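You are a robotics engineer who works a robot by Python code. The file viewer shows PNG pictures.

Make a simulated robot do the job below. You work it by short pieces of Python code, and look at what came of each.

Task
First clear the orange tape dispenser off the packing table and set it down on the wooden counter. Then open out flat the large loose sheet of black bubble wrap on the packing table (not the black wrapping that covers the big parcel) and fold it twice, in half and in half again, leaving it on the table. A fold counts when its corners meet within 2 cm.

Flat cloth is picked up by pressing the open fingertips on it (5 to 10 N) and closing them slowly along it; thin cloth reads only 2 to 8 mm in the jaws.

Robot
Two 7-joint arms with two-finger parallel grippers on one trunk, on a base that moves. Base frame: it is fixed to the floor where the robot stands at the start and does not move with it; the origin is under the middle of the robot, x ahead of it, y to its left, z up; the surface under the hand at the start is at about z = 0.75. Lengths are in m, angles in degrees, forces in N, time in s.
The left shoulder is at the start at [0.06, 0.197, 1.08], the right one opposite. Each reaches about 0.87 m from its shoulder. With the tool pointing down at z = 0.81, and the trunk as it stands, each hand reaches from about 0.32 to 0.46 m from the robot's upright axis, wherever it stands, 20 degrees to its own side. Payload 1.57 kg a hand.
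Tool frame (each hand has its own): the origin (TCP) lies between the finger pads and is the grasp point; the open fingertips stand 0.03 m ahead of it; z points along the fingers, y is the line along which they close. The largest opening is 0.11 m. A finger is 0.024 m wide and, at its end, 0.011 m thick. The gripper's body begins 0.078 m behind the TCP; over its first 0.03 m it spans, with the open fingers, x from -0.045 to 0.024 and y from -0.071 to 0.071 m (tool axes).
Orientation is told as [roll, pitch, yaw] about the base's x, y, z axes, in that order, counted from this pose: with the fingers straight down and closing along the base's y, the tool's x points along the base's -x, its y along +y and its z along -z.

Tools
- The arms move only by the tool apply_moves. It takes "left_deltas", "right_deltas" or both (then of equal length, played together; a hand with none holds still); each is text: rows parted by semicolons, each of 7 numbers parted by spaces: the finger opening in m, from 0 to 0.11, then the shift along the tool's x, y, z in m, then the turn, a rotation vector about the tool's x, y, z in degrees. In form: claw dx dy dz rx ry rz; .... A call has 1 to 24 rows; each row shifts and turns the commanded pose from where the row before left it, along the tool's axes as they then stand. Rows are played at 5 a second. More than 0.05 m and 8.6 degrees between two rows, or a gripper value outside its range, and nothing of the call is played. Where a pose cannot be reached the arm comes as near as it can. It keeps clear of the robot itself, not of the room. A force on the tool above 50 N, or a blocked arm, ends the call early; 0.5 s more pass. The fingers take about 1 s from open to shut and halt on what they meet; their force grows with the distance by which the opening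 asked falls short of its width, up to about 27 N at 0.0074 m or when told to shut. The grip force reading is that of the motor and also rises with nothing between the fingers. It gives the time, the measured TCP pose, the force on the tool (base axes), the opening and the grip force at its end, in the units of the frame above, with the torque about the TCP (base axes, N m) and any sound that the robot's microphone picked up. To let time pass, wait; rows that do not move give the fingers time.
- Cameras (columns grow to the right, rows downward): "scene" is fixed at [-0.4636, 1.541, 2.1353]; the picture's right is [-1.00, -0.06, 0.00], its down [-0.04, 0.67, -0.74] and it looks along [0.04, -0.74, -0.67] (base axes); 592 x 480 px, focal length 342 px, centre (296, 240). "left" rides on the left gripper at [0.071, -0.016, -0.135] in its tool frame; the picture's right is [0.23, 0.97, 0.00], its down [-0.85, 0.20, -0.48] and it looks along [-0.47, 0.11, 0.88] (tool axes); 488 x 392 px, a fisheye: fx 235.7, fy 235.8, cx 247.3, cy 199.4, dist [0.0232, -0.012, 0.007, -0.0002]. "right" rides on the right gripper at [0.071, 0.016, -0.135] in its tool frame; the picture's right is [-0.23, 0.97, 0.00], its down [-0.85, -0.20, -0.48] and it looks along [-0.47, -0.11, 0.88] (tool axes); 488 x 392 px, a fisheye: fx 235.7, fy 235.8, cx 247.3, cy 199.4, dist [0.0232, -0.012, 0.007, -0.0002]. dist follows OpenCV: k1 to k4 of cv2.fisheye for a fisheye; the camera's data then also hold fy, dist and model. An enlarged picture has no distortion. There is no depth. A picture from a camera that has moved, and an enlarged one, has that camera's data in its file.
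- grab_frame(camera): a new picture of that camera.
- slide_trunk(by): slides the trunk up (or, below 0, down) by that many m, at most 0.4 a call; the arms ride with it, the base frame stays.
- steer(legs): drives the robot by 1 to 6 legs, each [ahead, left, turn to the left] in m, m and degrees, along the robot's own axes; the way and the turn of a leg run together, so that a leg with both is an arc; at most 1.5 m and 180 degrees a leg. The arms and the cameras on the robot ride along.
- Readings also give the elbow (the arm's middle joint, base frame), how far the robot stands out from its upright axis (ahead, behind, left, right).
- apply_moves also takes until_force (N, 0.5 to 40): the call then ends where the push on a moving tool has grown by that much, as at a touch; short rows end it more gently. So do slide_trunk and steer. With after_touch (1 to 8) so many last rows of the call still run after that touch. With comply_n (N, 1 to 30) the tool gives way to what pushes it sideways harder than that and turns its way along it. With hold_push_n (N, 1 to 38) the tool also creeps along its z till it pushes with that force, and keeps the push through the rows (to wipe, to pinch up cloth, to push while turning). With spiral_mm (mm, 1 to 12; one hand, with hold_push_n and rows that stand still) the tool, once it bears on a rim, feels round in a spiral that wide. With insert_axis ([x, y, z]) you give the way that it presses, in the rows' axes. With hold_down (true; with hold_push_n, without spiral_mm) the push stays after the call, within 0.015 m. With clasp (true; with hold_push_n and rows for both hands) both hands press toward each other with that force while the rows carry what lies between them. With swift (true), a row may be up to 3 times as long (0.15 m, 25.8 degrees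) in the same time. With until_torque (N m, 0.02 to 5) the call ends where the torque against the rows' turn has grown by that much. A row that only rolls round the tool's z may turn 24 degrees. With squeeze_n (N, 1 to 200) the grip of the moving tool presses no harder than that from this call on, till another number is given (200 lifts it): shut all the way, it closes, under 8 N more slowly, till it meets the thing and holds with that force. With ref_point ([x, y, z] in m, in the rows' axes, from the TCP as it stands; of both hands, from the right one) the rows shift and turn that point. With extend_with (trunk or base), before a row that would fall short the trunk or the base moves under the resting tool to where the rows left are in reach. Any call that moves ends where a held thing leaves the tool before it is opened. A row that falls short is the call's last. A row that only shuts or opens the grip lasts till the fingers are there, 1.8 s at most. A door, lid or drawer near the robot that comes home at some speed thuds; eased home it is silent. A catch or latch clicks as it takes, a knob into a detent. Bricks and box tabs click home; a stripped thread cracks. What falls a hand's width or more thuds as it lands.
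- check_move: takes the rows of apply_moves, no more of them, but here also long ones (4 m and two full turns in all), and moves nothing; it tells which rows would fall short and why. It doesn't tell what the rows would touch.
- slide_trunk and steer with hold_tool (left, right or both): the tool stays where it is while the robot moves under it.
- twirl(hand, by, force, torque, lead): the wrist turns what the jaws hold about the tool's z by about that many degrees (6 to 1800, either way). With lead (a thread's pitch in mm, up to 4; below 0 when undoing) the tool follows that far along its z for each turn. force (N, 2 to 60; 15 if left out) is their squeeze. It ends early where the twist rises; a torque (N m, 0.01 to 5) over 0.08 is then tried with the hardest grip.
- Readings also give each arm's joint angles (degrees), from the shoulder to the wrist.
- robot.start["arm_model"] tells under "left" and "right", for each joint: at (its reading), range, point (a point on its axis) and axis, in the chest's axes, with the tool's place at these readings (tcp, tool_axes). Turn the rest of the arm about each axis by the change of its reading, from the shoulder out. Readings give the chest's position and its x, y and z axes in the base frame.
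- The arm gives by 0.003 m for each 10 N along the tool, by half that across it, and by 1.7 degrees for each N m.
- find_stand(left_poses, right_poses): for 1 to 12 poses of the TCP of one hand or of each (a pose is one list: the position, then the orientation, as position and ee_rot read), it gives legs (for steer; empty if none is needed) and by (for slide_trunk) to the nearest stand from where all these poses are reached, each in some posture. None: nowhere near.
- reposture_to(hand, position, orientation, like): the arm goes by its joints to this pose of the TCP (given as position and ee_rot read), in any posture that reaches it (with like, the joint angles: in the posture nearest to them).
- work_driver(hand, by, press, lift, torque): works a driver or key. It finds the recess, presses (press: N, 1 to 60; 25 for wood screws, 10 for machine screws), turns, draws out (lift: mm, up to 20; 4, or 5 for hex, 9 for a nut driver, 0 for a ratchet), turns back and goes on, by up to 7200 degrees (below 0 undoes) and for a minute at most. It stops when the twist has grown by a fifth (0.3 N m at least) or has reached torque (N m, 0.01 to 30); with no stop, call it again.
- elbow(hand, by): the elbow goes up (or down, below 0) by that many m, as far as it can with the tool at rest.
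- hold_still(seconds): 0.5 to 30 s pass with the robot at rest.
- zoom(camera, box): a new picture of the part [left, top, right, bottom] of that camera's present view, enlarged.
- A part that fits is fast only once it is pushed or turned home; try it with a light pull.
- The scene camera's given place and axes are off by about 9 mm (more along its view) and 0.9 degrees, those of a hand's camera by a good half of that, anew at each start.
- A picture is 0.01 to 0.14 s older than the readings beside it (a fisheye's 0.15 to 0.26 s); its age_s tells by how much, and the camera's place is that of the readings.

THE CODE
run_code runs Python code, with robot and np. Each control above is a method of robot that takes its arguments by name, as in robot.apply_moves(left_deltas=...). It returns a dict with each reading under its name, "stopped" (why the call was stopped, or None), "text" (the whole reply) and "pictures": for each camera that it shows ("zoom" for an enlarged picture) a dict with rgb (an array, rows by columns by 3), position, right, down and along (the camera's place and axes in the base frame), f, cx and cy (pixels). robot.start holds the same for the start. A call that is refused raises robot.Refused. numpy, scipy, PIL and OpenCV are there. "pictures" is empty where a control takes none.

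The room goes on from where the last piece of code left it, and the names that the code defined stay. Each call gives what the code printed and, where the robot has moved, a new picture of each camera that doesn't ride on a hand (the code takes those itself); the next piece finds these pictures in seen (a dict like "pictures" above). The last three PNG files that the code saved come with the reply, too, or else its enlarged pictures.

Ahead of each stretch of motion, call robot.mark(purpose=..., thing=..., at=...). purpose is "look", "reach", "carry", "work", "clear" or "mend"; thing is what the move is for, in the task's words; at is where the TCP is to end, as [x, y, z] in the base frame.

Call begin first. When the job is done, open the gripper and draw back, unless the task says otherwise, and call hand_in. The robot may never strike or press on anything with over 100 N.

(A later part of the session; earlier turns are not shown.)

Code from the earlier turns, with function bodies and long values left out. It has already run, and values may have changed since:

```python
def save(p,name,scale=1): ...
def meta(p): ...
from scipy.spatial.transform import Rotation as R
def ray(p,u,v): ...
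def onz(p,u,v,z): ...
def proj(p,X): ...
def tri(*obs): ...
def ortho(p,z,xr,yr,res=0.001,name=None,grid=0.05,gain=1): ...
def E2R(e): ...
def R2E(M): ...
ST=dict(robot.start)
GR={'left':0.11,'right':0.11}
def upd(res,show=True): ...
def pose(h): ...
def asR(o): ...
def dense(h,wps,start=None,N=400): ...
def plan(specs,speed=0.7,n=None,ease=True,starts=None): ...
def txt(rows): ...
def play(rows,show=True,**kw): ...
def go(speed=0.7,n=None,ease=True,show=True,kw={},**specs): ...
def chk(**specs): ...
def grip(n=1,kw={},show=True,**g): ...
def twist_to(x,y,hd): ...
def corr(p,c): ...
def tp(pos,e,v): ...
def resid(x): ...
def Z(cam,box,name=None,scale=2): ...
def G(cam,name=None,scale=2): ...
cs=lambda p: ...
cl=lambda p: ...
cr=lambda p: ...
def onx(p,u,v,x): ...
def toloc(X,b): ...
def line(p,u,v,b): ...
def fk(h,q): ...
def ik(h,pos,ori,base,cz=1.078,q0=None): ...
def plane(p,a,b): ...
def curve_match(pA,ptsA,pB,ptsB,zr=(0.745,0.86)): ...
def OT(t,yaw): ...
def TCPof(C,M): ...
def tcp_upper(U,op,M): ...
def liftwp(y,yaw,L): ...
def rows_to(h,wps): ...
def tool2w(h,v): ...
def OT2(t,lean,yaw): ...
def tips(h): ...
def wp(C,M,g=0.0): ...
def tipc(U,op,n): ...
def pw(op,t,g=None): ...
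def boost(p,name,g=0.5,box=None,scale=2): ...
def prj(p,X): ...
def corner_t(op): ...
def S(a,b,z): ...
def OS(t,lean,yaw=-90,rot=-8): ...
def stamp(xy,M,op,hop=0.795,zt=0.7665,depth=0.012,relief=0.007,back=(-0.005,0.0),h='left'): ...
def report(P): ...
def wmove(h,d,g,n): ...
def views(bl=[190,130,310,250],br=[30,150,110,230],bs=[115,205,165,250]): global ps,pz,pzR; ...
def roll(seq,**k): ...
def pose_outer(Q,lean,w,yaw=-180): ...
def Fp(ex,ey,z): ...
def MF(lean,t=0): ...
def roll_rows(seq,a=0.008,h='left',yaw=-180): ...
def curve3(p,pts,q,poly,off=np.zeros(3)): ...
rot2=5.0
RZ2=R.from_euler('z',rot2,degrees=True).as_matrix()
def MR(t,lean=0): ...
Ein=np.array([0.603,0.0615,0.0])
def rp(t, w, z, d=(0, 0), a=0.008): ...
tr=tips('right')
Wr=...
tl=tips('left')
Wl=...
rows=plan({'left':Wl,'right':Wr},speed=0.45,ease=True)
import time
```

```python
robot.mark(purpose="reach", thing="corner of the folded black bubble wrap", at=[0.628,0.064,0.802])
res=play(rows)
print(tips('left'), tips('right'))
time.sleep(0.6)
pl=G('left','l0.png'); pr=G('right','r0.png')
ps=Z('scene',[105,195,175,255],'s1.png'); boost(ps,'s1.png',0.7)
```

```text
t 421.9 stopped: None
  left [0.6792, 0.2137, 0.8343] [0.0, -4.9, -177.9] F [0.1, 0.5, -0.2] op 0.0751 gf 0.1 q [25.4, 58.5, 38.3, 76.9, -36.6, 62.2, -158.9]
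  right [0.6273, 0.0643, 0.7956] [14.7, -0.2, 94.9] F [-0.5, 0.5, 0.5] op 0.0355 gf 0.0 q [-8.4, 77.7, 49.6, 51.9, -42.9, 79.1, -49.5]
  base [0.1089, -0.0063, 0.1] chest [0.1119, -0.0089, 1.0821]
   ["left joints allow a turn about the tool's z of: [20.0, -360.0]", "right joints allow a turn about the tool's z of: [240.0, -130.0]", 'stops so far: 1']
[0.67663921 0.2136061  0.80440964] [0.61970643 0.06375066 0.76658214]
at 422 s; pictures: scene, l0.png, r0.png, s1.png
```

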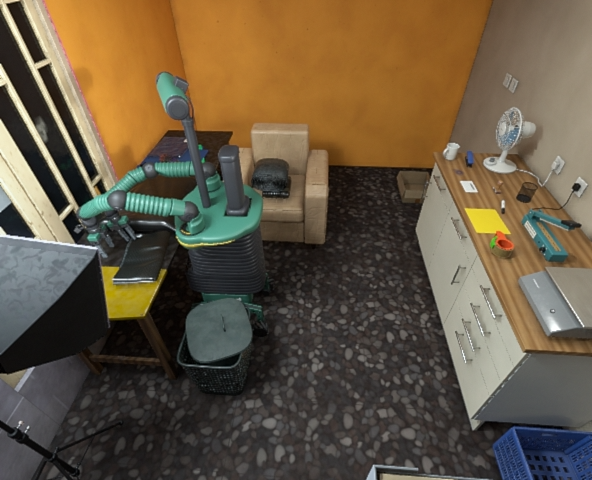

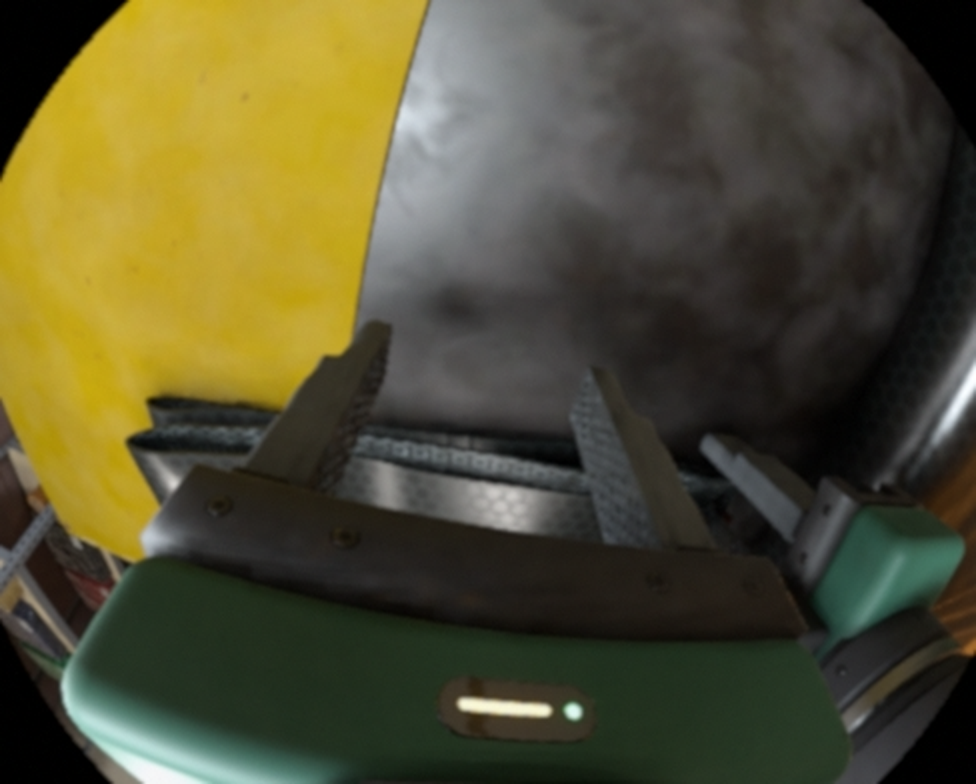

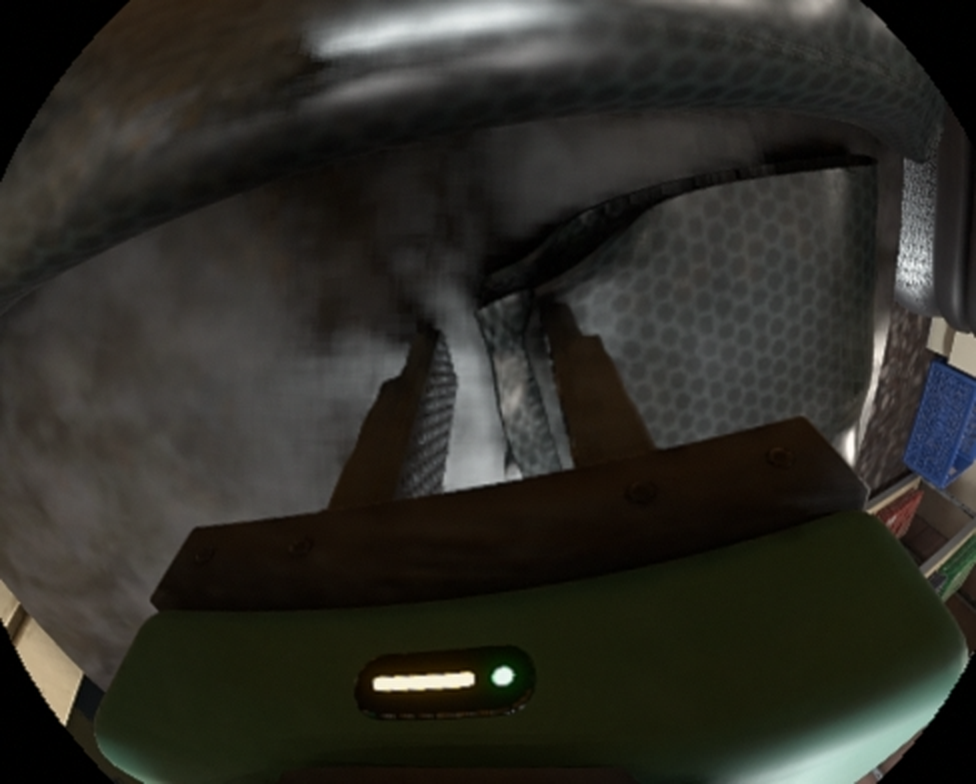

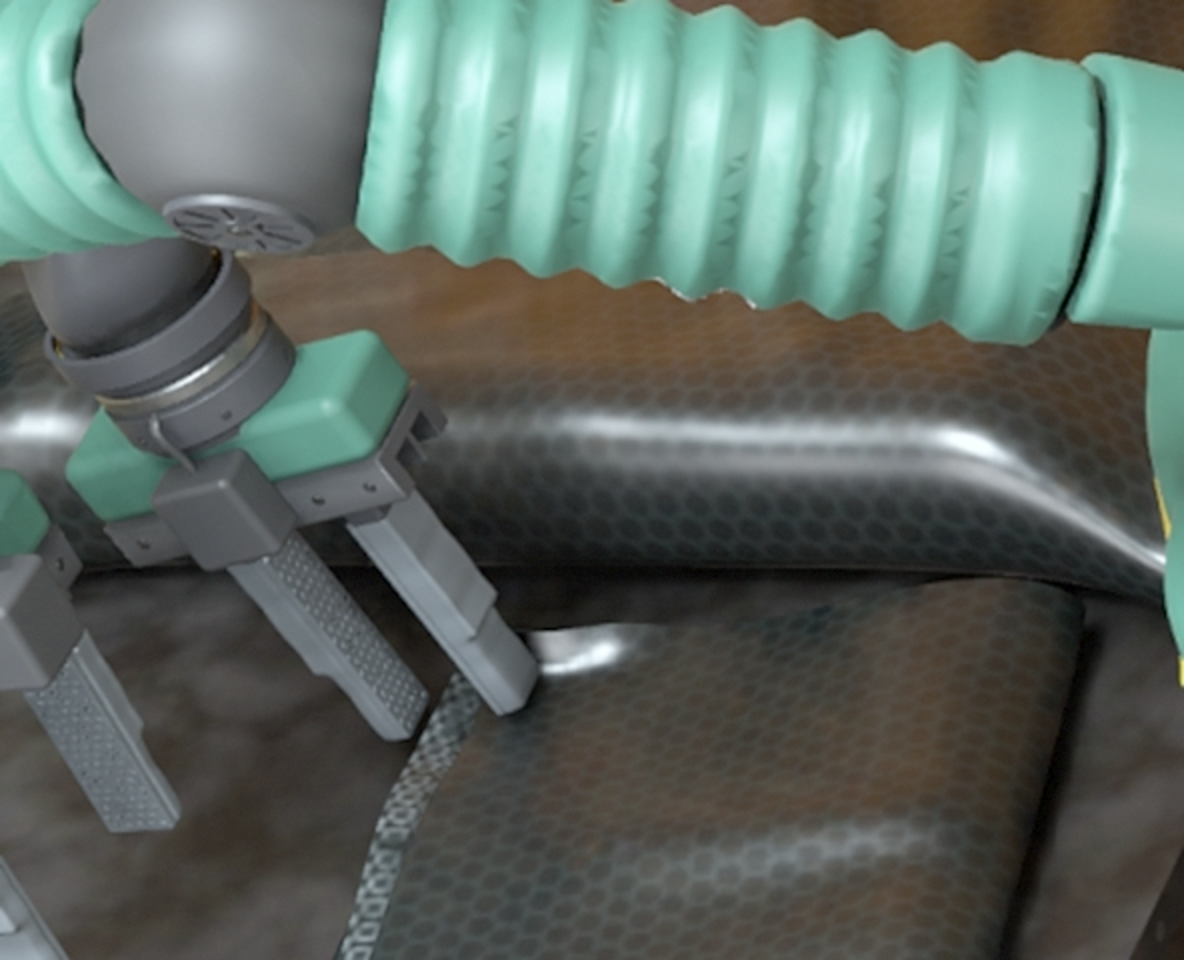

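```python
pzR=Z('right',[205,120,305,220],'r1.png'); boost(pzR,'r1.png',0.5)
pz=Z('left',[330,200,400,270],'l1.png'); boost(pz,'l1.png',0.5)
p,M=pose('right'); M=asR(M)
for sg in (1,-1):
    for xx in (-0.012,0.012):
        P=p+M@np.array([xx,sg*0.0355/2,0.03]); print(sg,xx,np.round(P,4), np.round(2*np.array(prj(pzR,P))))
```

```text
1 -0.012 [0.6016 0.0742 0.7711] [1276. 1248.]
1 0.012 [0.6036 0.0503 0.771 ] [1162.  690.]
-1 -0.012 [0.6358 0.0772 0.7621] [ 436. 1422.]
-1 0.012 [0.6378 0.0533 0.762 ] [268. 890.]
at 422 s; pictures: r1.png, l1.png
```

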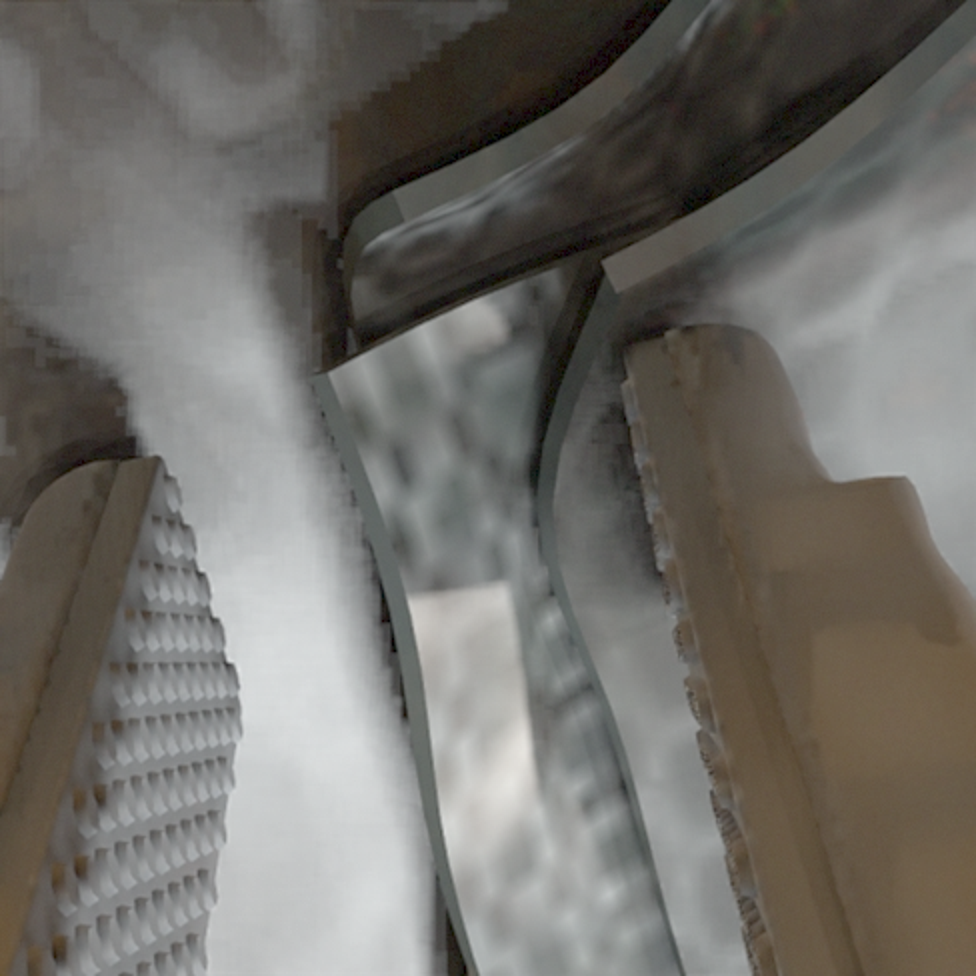

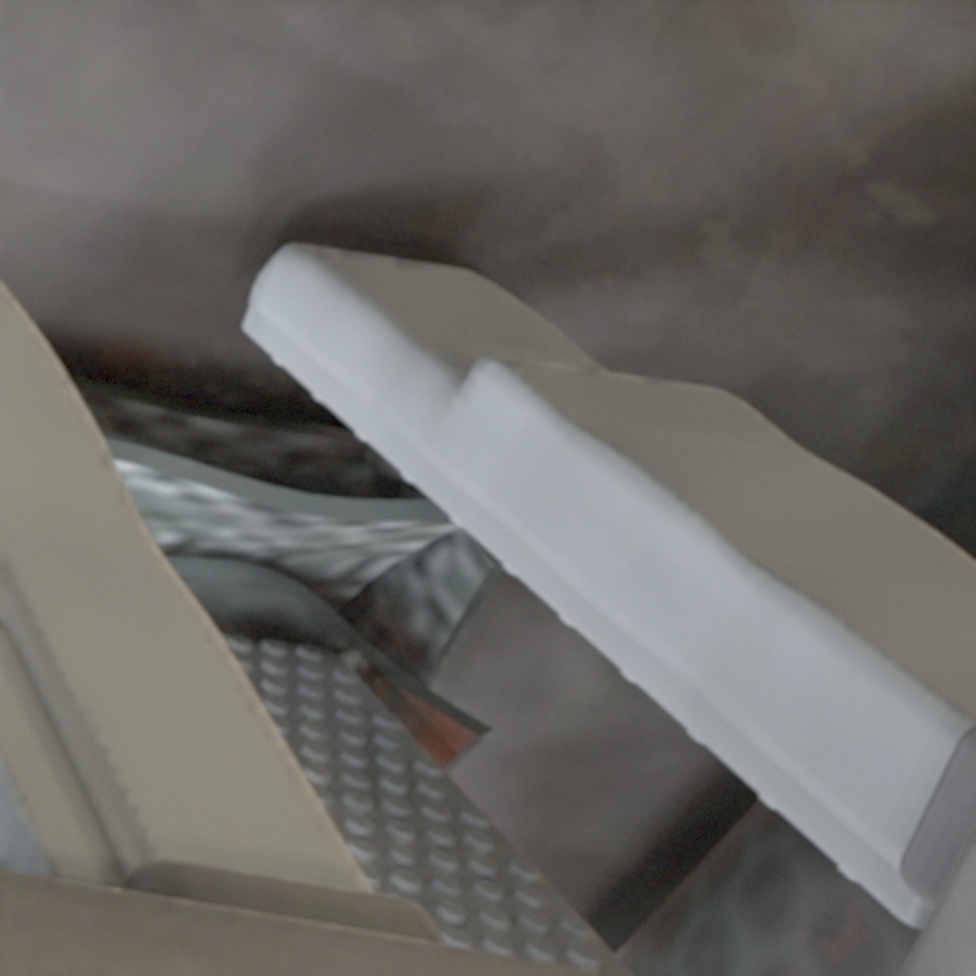

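```python
robot.mark(purpose="work", thing="corner of the folded black bubble wrap", at=[0.621,0.063,0.786])
W=[rp(-14,0.030,0.7705),rp(-14,0.026,0.767),rp(-14,0.026,0.763),rp(-13,0.023,0.7595)]
r=rows_to('right',W); print(np.round(r,4))
res=play({'right':r})
time.sleep(0.6)
def padinfo():
    p,M=pose('right'); M=asR(M); w=ST['right']['opening'] if 'opening' in ST.get('right',{}) else GR['right']
    for sg in (1,-1):
        P=p+M@np.array([0.012,sg*GR['right']/2,0.03]); print(sg,np.round(P,4))
try: padinfo()
except Exception as e: print(e)
pzR=Z('right',[205,120,305,220],'r1.png'); boost(pzR,'r1.png',0.5)
pz=Z('left',[330,200,400,270],'l1.png'); boost(pz,'l1.png',0.5)
ps=Z('scene',[118,212,152,246],'s1.png'); boost(ps,'s1.png',0.7)
```

```text
[[ 3.000e-02  7.000e-04  2.600e-03  3.000e-04  6.998e-01  2.185e-01
  -4.730e-02]
 [ 2.600e-02  0.000e+00  1.200e-03  3.400e-03  0.000e+00  0.000e+00
   0.000e+00]
 [ 2.600e-02 -0.000e+00 -1.000e-03  3.900e-03  0.000e+00  0.000e+00
   0.000e+00]
 [ 2.300e-02  0.000e+00  1.200e-03  3.200e-03  1.000e+00 -0.000e+00
  -0.000e+00]]
t 423.2 stopped: None
  left [0.679, 0.2137, 0.8345] [0.0, -4.9, -177.8] F [-0.5, 0.1, 0.4] op 0.0751 gf 0.1 q [25.4, 58.6, 38.2, 76.7, -36.6, 62.2, -158.9]
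  right [0.6207, 0.0621, 0.7883] [12.9, -0.2, 94.9] F [0.4, -0.4, 8.3] op 0.0228 gf 1.0 q [-6.6, 75.8, 48.9, 58.5, -43.8, 74.4, -46.7]
  base [0.1089, -0.0063, 0.1] chest [0.1106, -0.0078, 1.0825]
   ["right joints allow a turn about the tool's z of: [240.0, -130.0]", 'stops so far: 1']
1 [0.6039 0.0487 0.7616]
-1 [0.6262 0.0506 0.7564]
at 423 s; pictures: scene, r1.png, l1.png, s1.png
```

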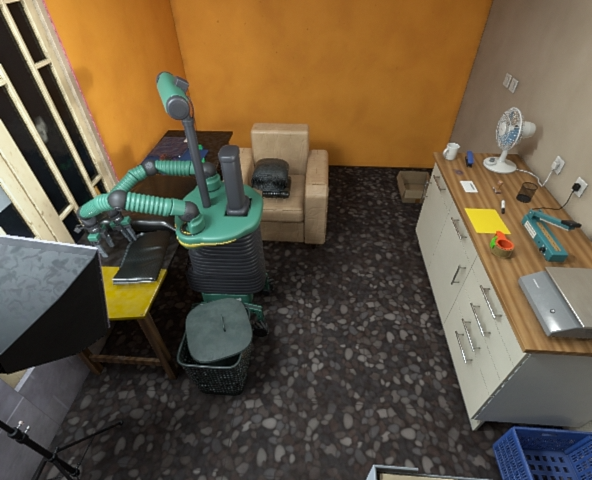

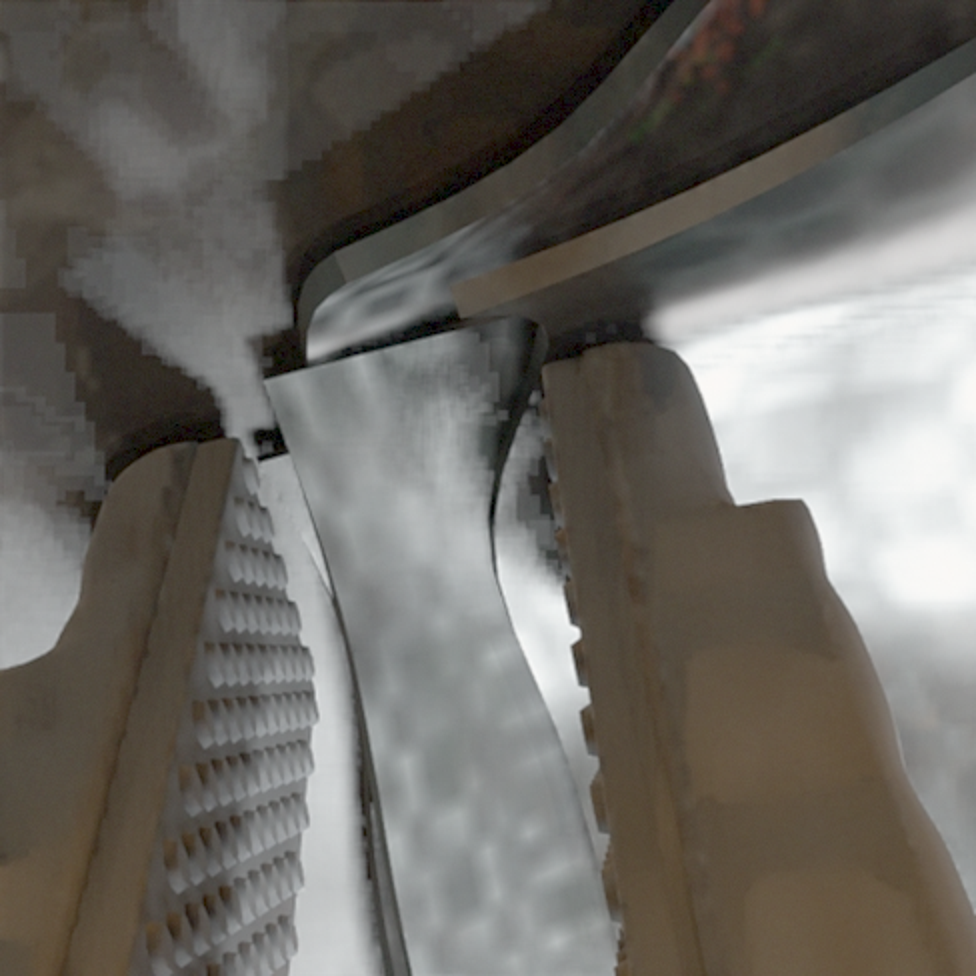

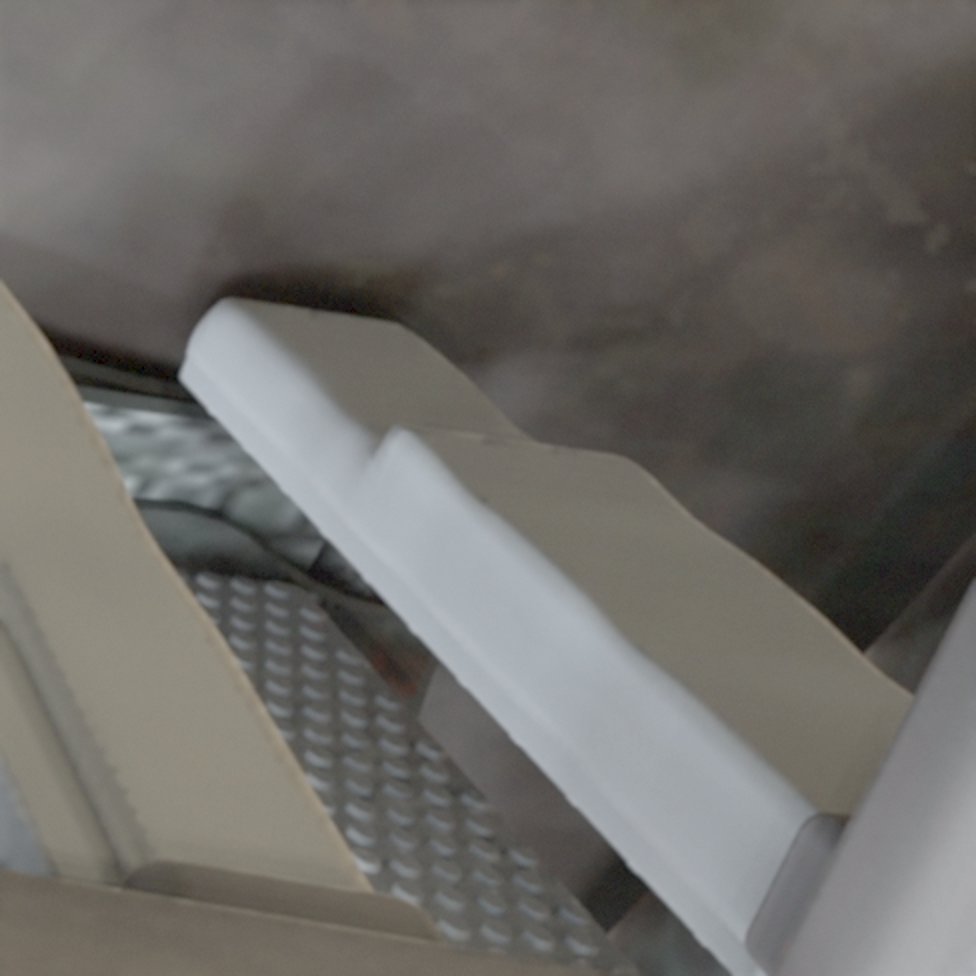

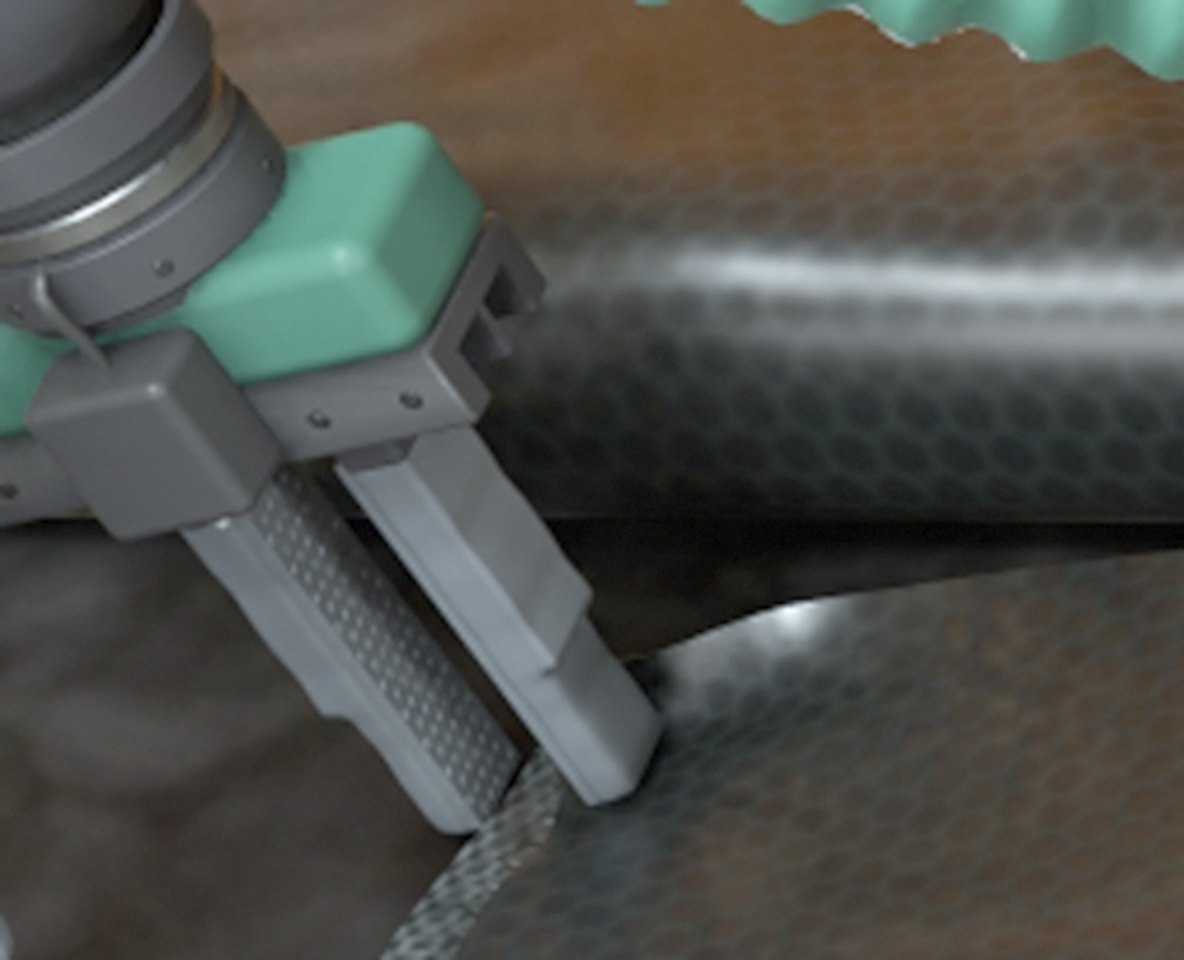

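```python
CMD=rp(-13,0.023,0.7595)
def rows_from(cmd,wps):
    p,M=np.array(cmd[0]),cmd[1]; out=[]
    for P,Q,g in wps:
        out.append([g,*(M.T@(np.array(P)-p)),*R.from_matrix(M.T@Q).as_rotvec(degrees=True)]); p=np.array(P); M=Q
    return np.array(out)
W=[rp(-10,0.023,0.758),rp(-4,0.020,0.758),rp(4,0.017,0.758)]
r=rows_from(CMD,W); CMD=W[-1]; print(np.round(r,4))
res=play({'right':r})
time.sleep(0.6)
padinfo()
pzR=Z('right',[205,120,305,220],'r1.png'); boost(pzR,'r1.png',0.5)
pz=Z('left',[330,200,400,270],'l1.png'); boost(pz,'l1.png',0.5)
ps=Z('scene',[118,212,152,246],'s1.png'); boost(ps,'s1.png',0.7)
```

```text
[[ 2.3e-02 -0.0e+00  1.2e-03  9.0e-04  3.0e+00 -0.0e+00  0.0e+00]
 [ 2.0e-02 -0.0e+00  4.7e-03 -9.0e-04  6.0e+00 -0.0e+00 -0.0e+00]
 [ 1.7e-02  0.0e+00  5.8e-03 -1.4e-03  8.0e+00 -0.0e+00  0.0e+00]]
t 424.1 stopped: None
  left [0.6789, 0.2145, 0.8358] [0.1, -4.9, -177.8] F [-0.5, 0.6, 0.0] op 0.0751 gf 0.1 q [25.4, 58.6, 38.3, 76.6, -36.5, 62.5, -159.0]
  right [0.6091, 0.0608, 0.7933] [-4.2, -0.3, 94.9] F [1.4, 1.0, 11.2] op 0.016 gf 1.7 q [-3.0, 62.1, 44.8, 86.6, -55.6, 50.8, -27.6]
  base [0.1089, -0.0063, 0.1] chest [0.1088, -0.0081, 1.081]
   ["right joints allow a turn about the tool's z of: [190.0, -150.0]", 'stops so far: 1']
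1 [0.6039 0.0485 0.7627]
-1 [0.6207 0.0499 0.7639]
at 424 s; pictures: scene, r1.png, l1.png, s1.png
```

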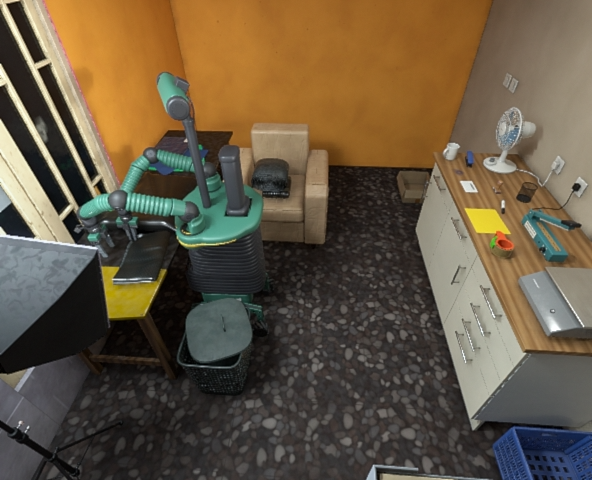

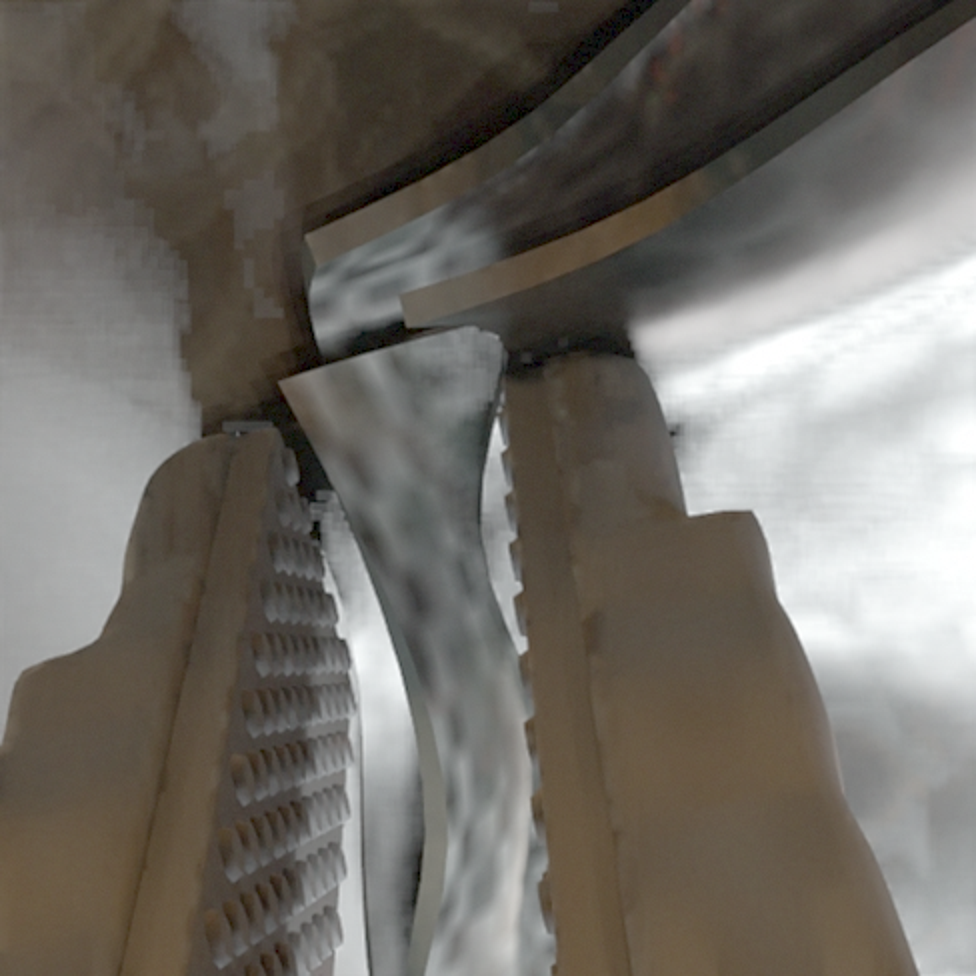

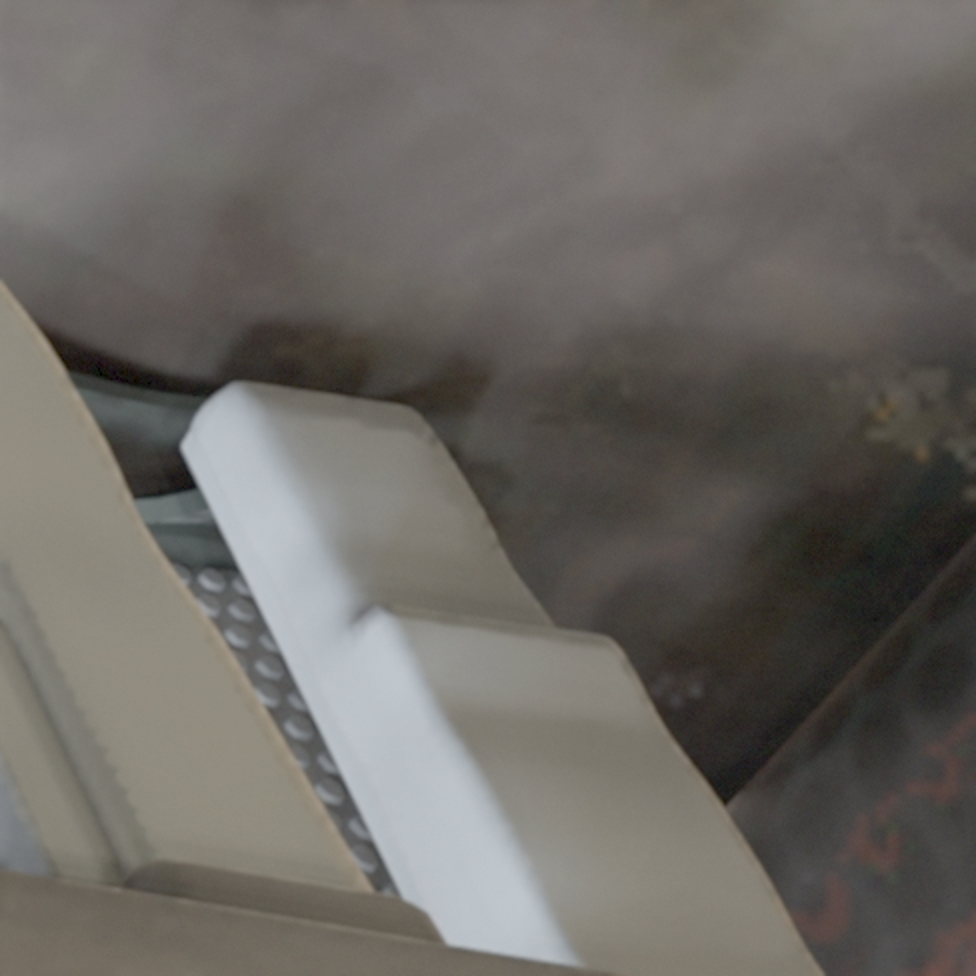

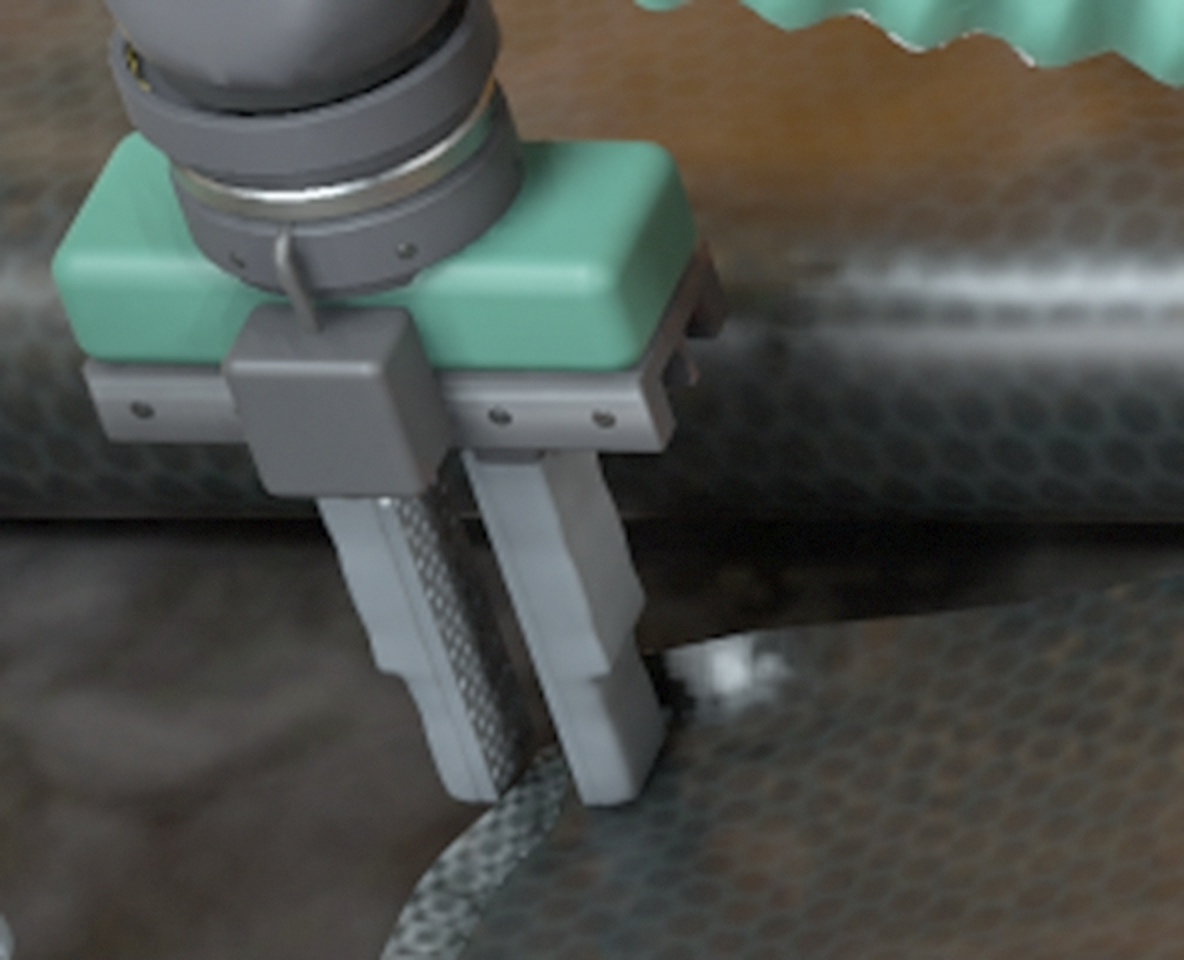

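```python
W=[rp(12,0.0135,0.758),rp(19,0.0102,0.758)]
r=rows_from(CMD,W); CMD=W[-1]; print(np.round(r,4))
print(robot.check_move(right_deltas=txt(r))['text'][:400])
res=play({'right':r})
time.sleep(0.6)
padinfo()
pzR=Z('right',[205,120,305,220],'r1.png'); boost(pzR,'r1.png',0.5)
pz=Z('left',[330,200,400,270],'l1.png'); boost(pz,'l1.png',0.5)
ps=Z('scene',[118,212,152,246],'s1.png'); boost(ps,'s1.png',0.7)
```

```text
[[ 1.35e-02  0.00e+00  6.10e-03 -1.80e-03  8.00e+00 -0.00e+00  0.00e+00]
 [ 1.02e-02 -0.00e+00  5.40e-03 -1.40e-03  7.00e+00 -0.00e+00  0.00e+00]]
every row is in reach
t 425.0 stopped: None
  left [0.6794, 0.214, 0.8354] [0.0, -4.9, -177.8] F [0.2, 0.2, 0.1] op 0.0751 gf 0.1 q [25.3, 58.6, 38.3, 76.5, -36.6, 62.5, -159.0]
  right [0.5967, 0.0595, 0.7943] [-19.6, -0.1, 94.8] F [0.9, -0.3, 13.8] op 0.0092 gf 0.6 q [-11.9, 50.7, 31.9, 104.4, -75.8, 33.2, 2.0]
  base [0.1089, -0.0063, 0.1] chest [0.1091, -0.0084, 1.0811]
   ["right joints allow a turn about the tool's z of: [140.0, -170.0]", 'stops so far: 1']
1 [0.6029 0.048  0.7643]
-1 [0.6125 0.0488 0.7677]
at 425 s; pictures: scene, r1.png, l1.png, s1.png
```

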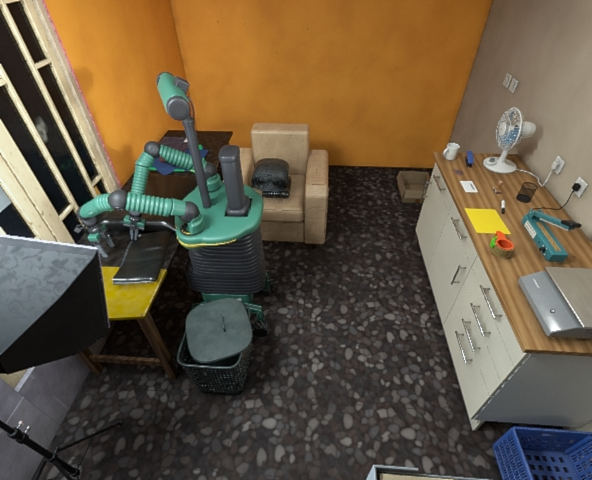

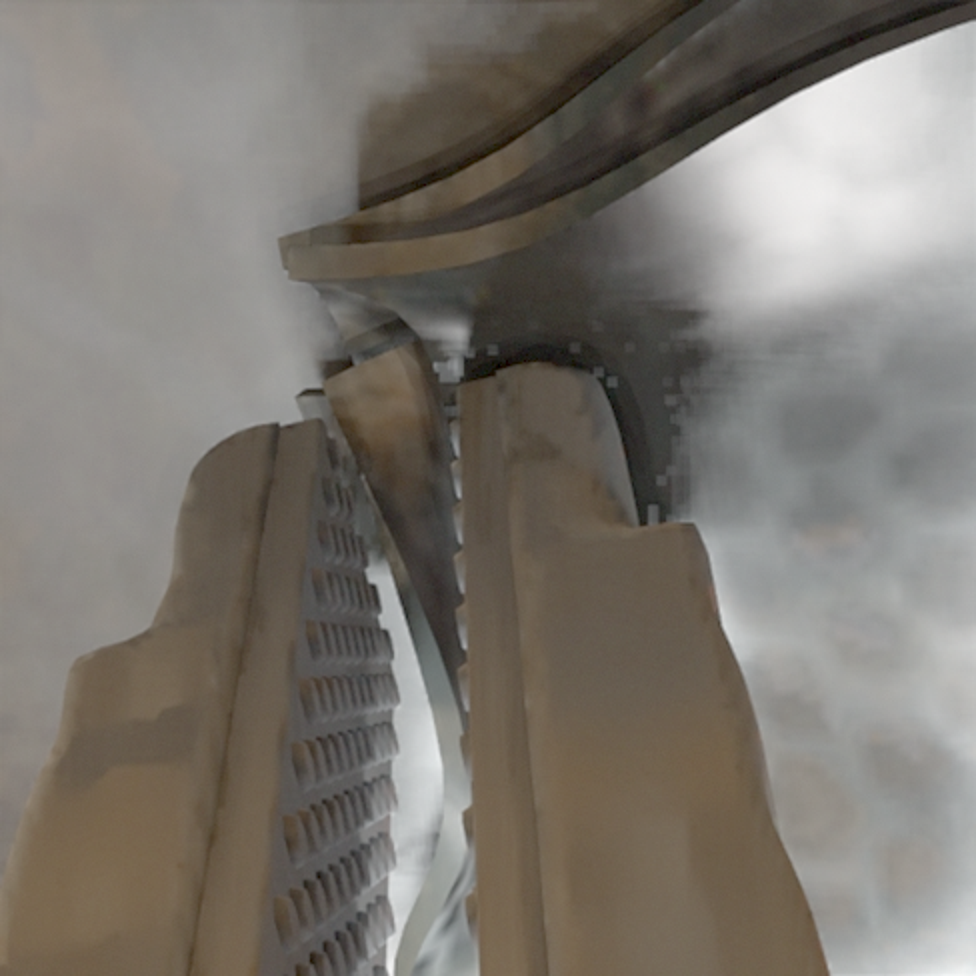

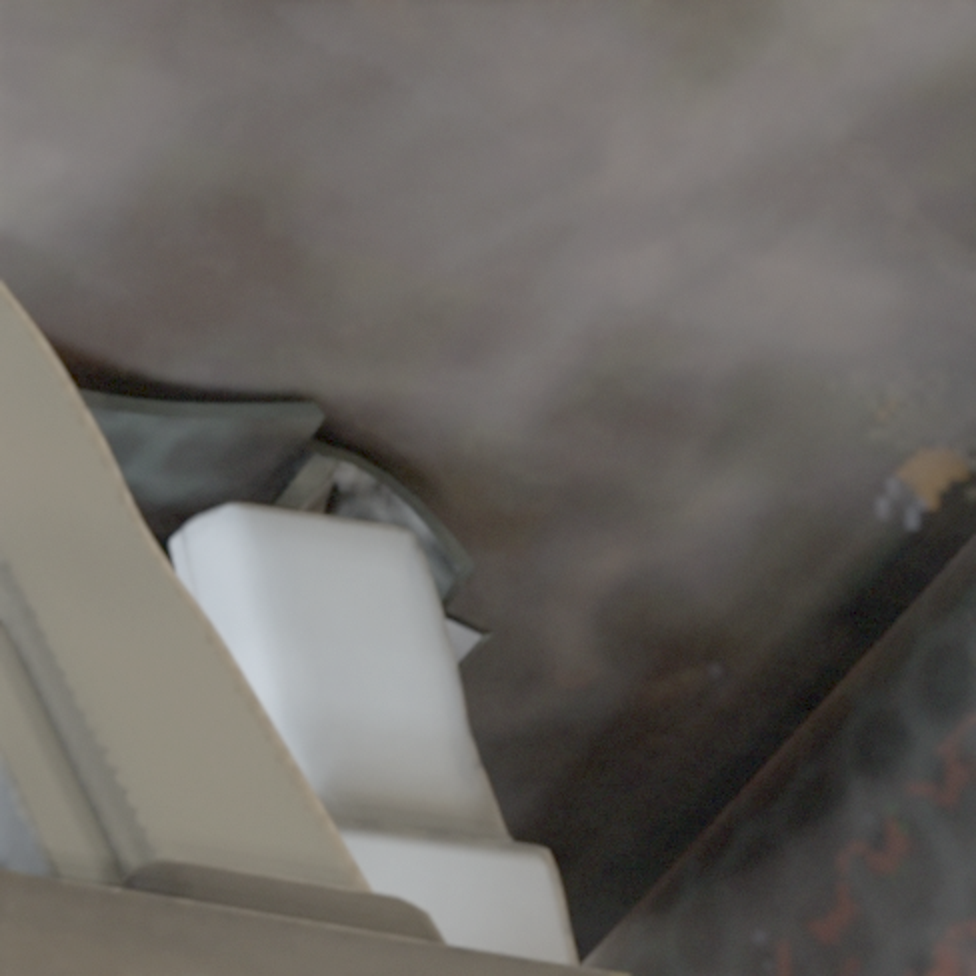

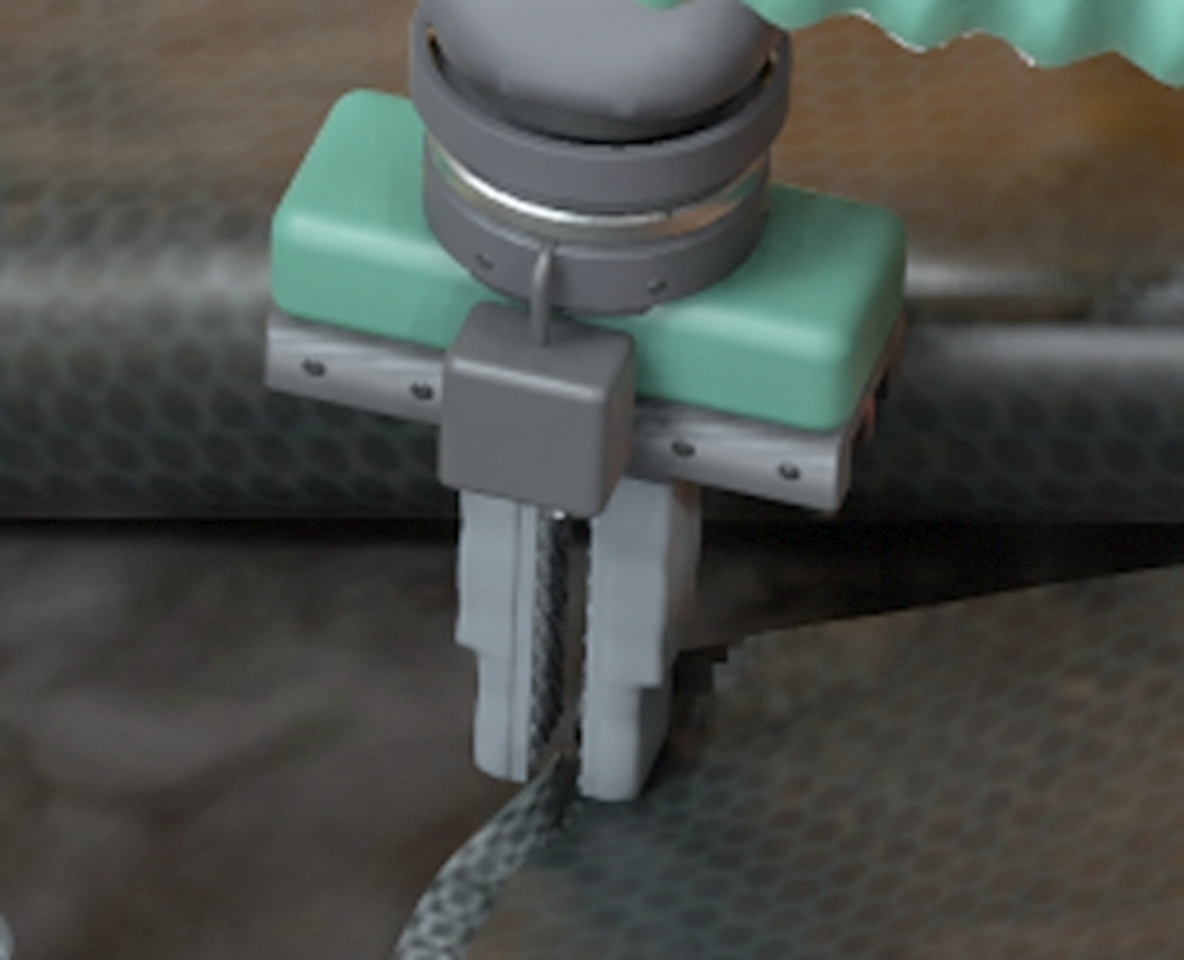

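```python
print('L2',tri((pz,325/2,415/2),(pzR,298/2,398/2)))
print('L1',tri((pz,470/2,572/2),(pzR,282/2,250/2)))
print('L4',tri((pz,490/2,637/2),(pzR,290/2,265/2)))
for z in (0.762,0.766,0.770,0.774,0.778): print('L3',np.round(onz(pzR,325/2,380/2,z),4), np.round(onz(pzR,455/2,790/2,z),4))
```

```text
L2 (array([0.6215, 0.0538, 0.7546]), [0.0011, 0.0011])
L1 (array([0.6139, 0.0368, 0.7674]), [0.0009, 0.0009])
L4 (array([0.6105, 0.0358, 0.7739]), [0.001, 0.001])
L3 [0.6143 0.05   0.762 ] [0.6093 0.0886 0.762 ]
L3 [0.6124 0.0484 0.766 ] [0.6075 0.086  0.766 ]
L3 [0.6105 0.0468 0.77  ] [0.6058 0.0834 0.77  ]
L3 [0.6087 0.0452 0.774 ] [0.604  0.0808 0.774 ]
L3 [0.6068 0.0437 0.778 ] [0.6022 0.0782 0.778 ]
at 425 s; pictures: none, as the robot has not moved
```

```python
W=[rp(26,0.007,0.758),rp(32,0.007,0.758)]
r=rows_from(CMD,W); print(np.round(r,4))
t=robot.check_move(right_deltas=txt(r))['text']; print(t[:400])
if t.startswith('every'):
    CMD=W[-1]
    res=play({'right':r})
    time.sleep(0.6)
    padinfo()
    pzR=Z('right',[205,120,305,220],'r1.png'); boost(pzR,'r1.png',0.5)
    pz=Z('left',[330,200,400,270],'l1.png'); boost(pz,'l1.png',0.5)
    ps=Z('scene',[118,212,152,246],'s1.png'); boost(ps,'s1.png',0.7)
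```

```text
[[ 7.0e-03  0.0e+00  5.3e-03 -1.2e-03  7.0e+00 -0.0e+00  0.0e+00]
 [ 7.0e-03 -0.0e+00  3.2e-03 -1.0e-03  6.0e+00 -0.0e+00  0.0e+00]]
every row is in reach
t 426.0 stopped: None
  left [0.6792, 0.214, 0.8356] [0.0, -4.9, -177.8] F [-0.3, 0.2, -0.5] op 0.0751 gf 0.1 q [25.3, 58.8, 38.2, 76.4, -36.6, 62.4, -159.0]
  right [0.5883, 0.0577, 0.7934] [-32.6, 0.3, 94.7] F [0.1, -1.3, 13.2] op 0.0062 gf 0.1 q [-21.1, 47.9, 23.8, 114.9, -109.0, 34.4, 41.4]
  base [0.1089, -0.0063, 0.1] chest [0.1095, -0.0092, 1.0821]
   ["right joints allow a turn about the tool's z of: [180.0, -40.0]", 'stops so far: 1']
1 [0.6025 0.0467 0.7663]
-1 [0.6083 0.0472 0.7701]
at 426 s; pictures: scene, r1.png, l1.png, s1.png
```

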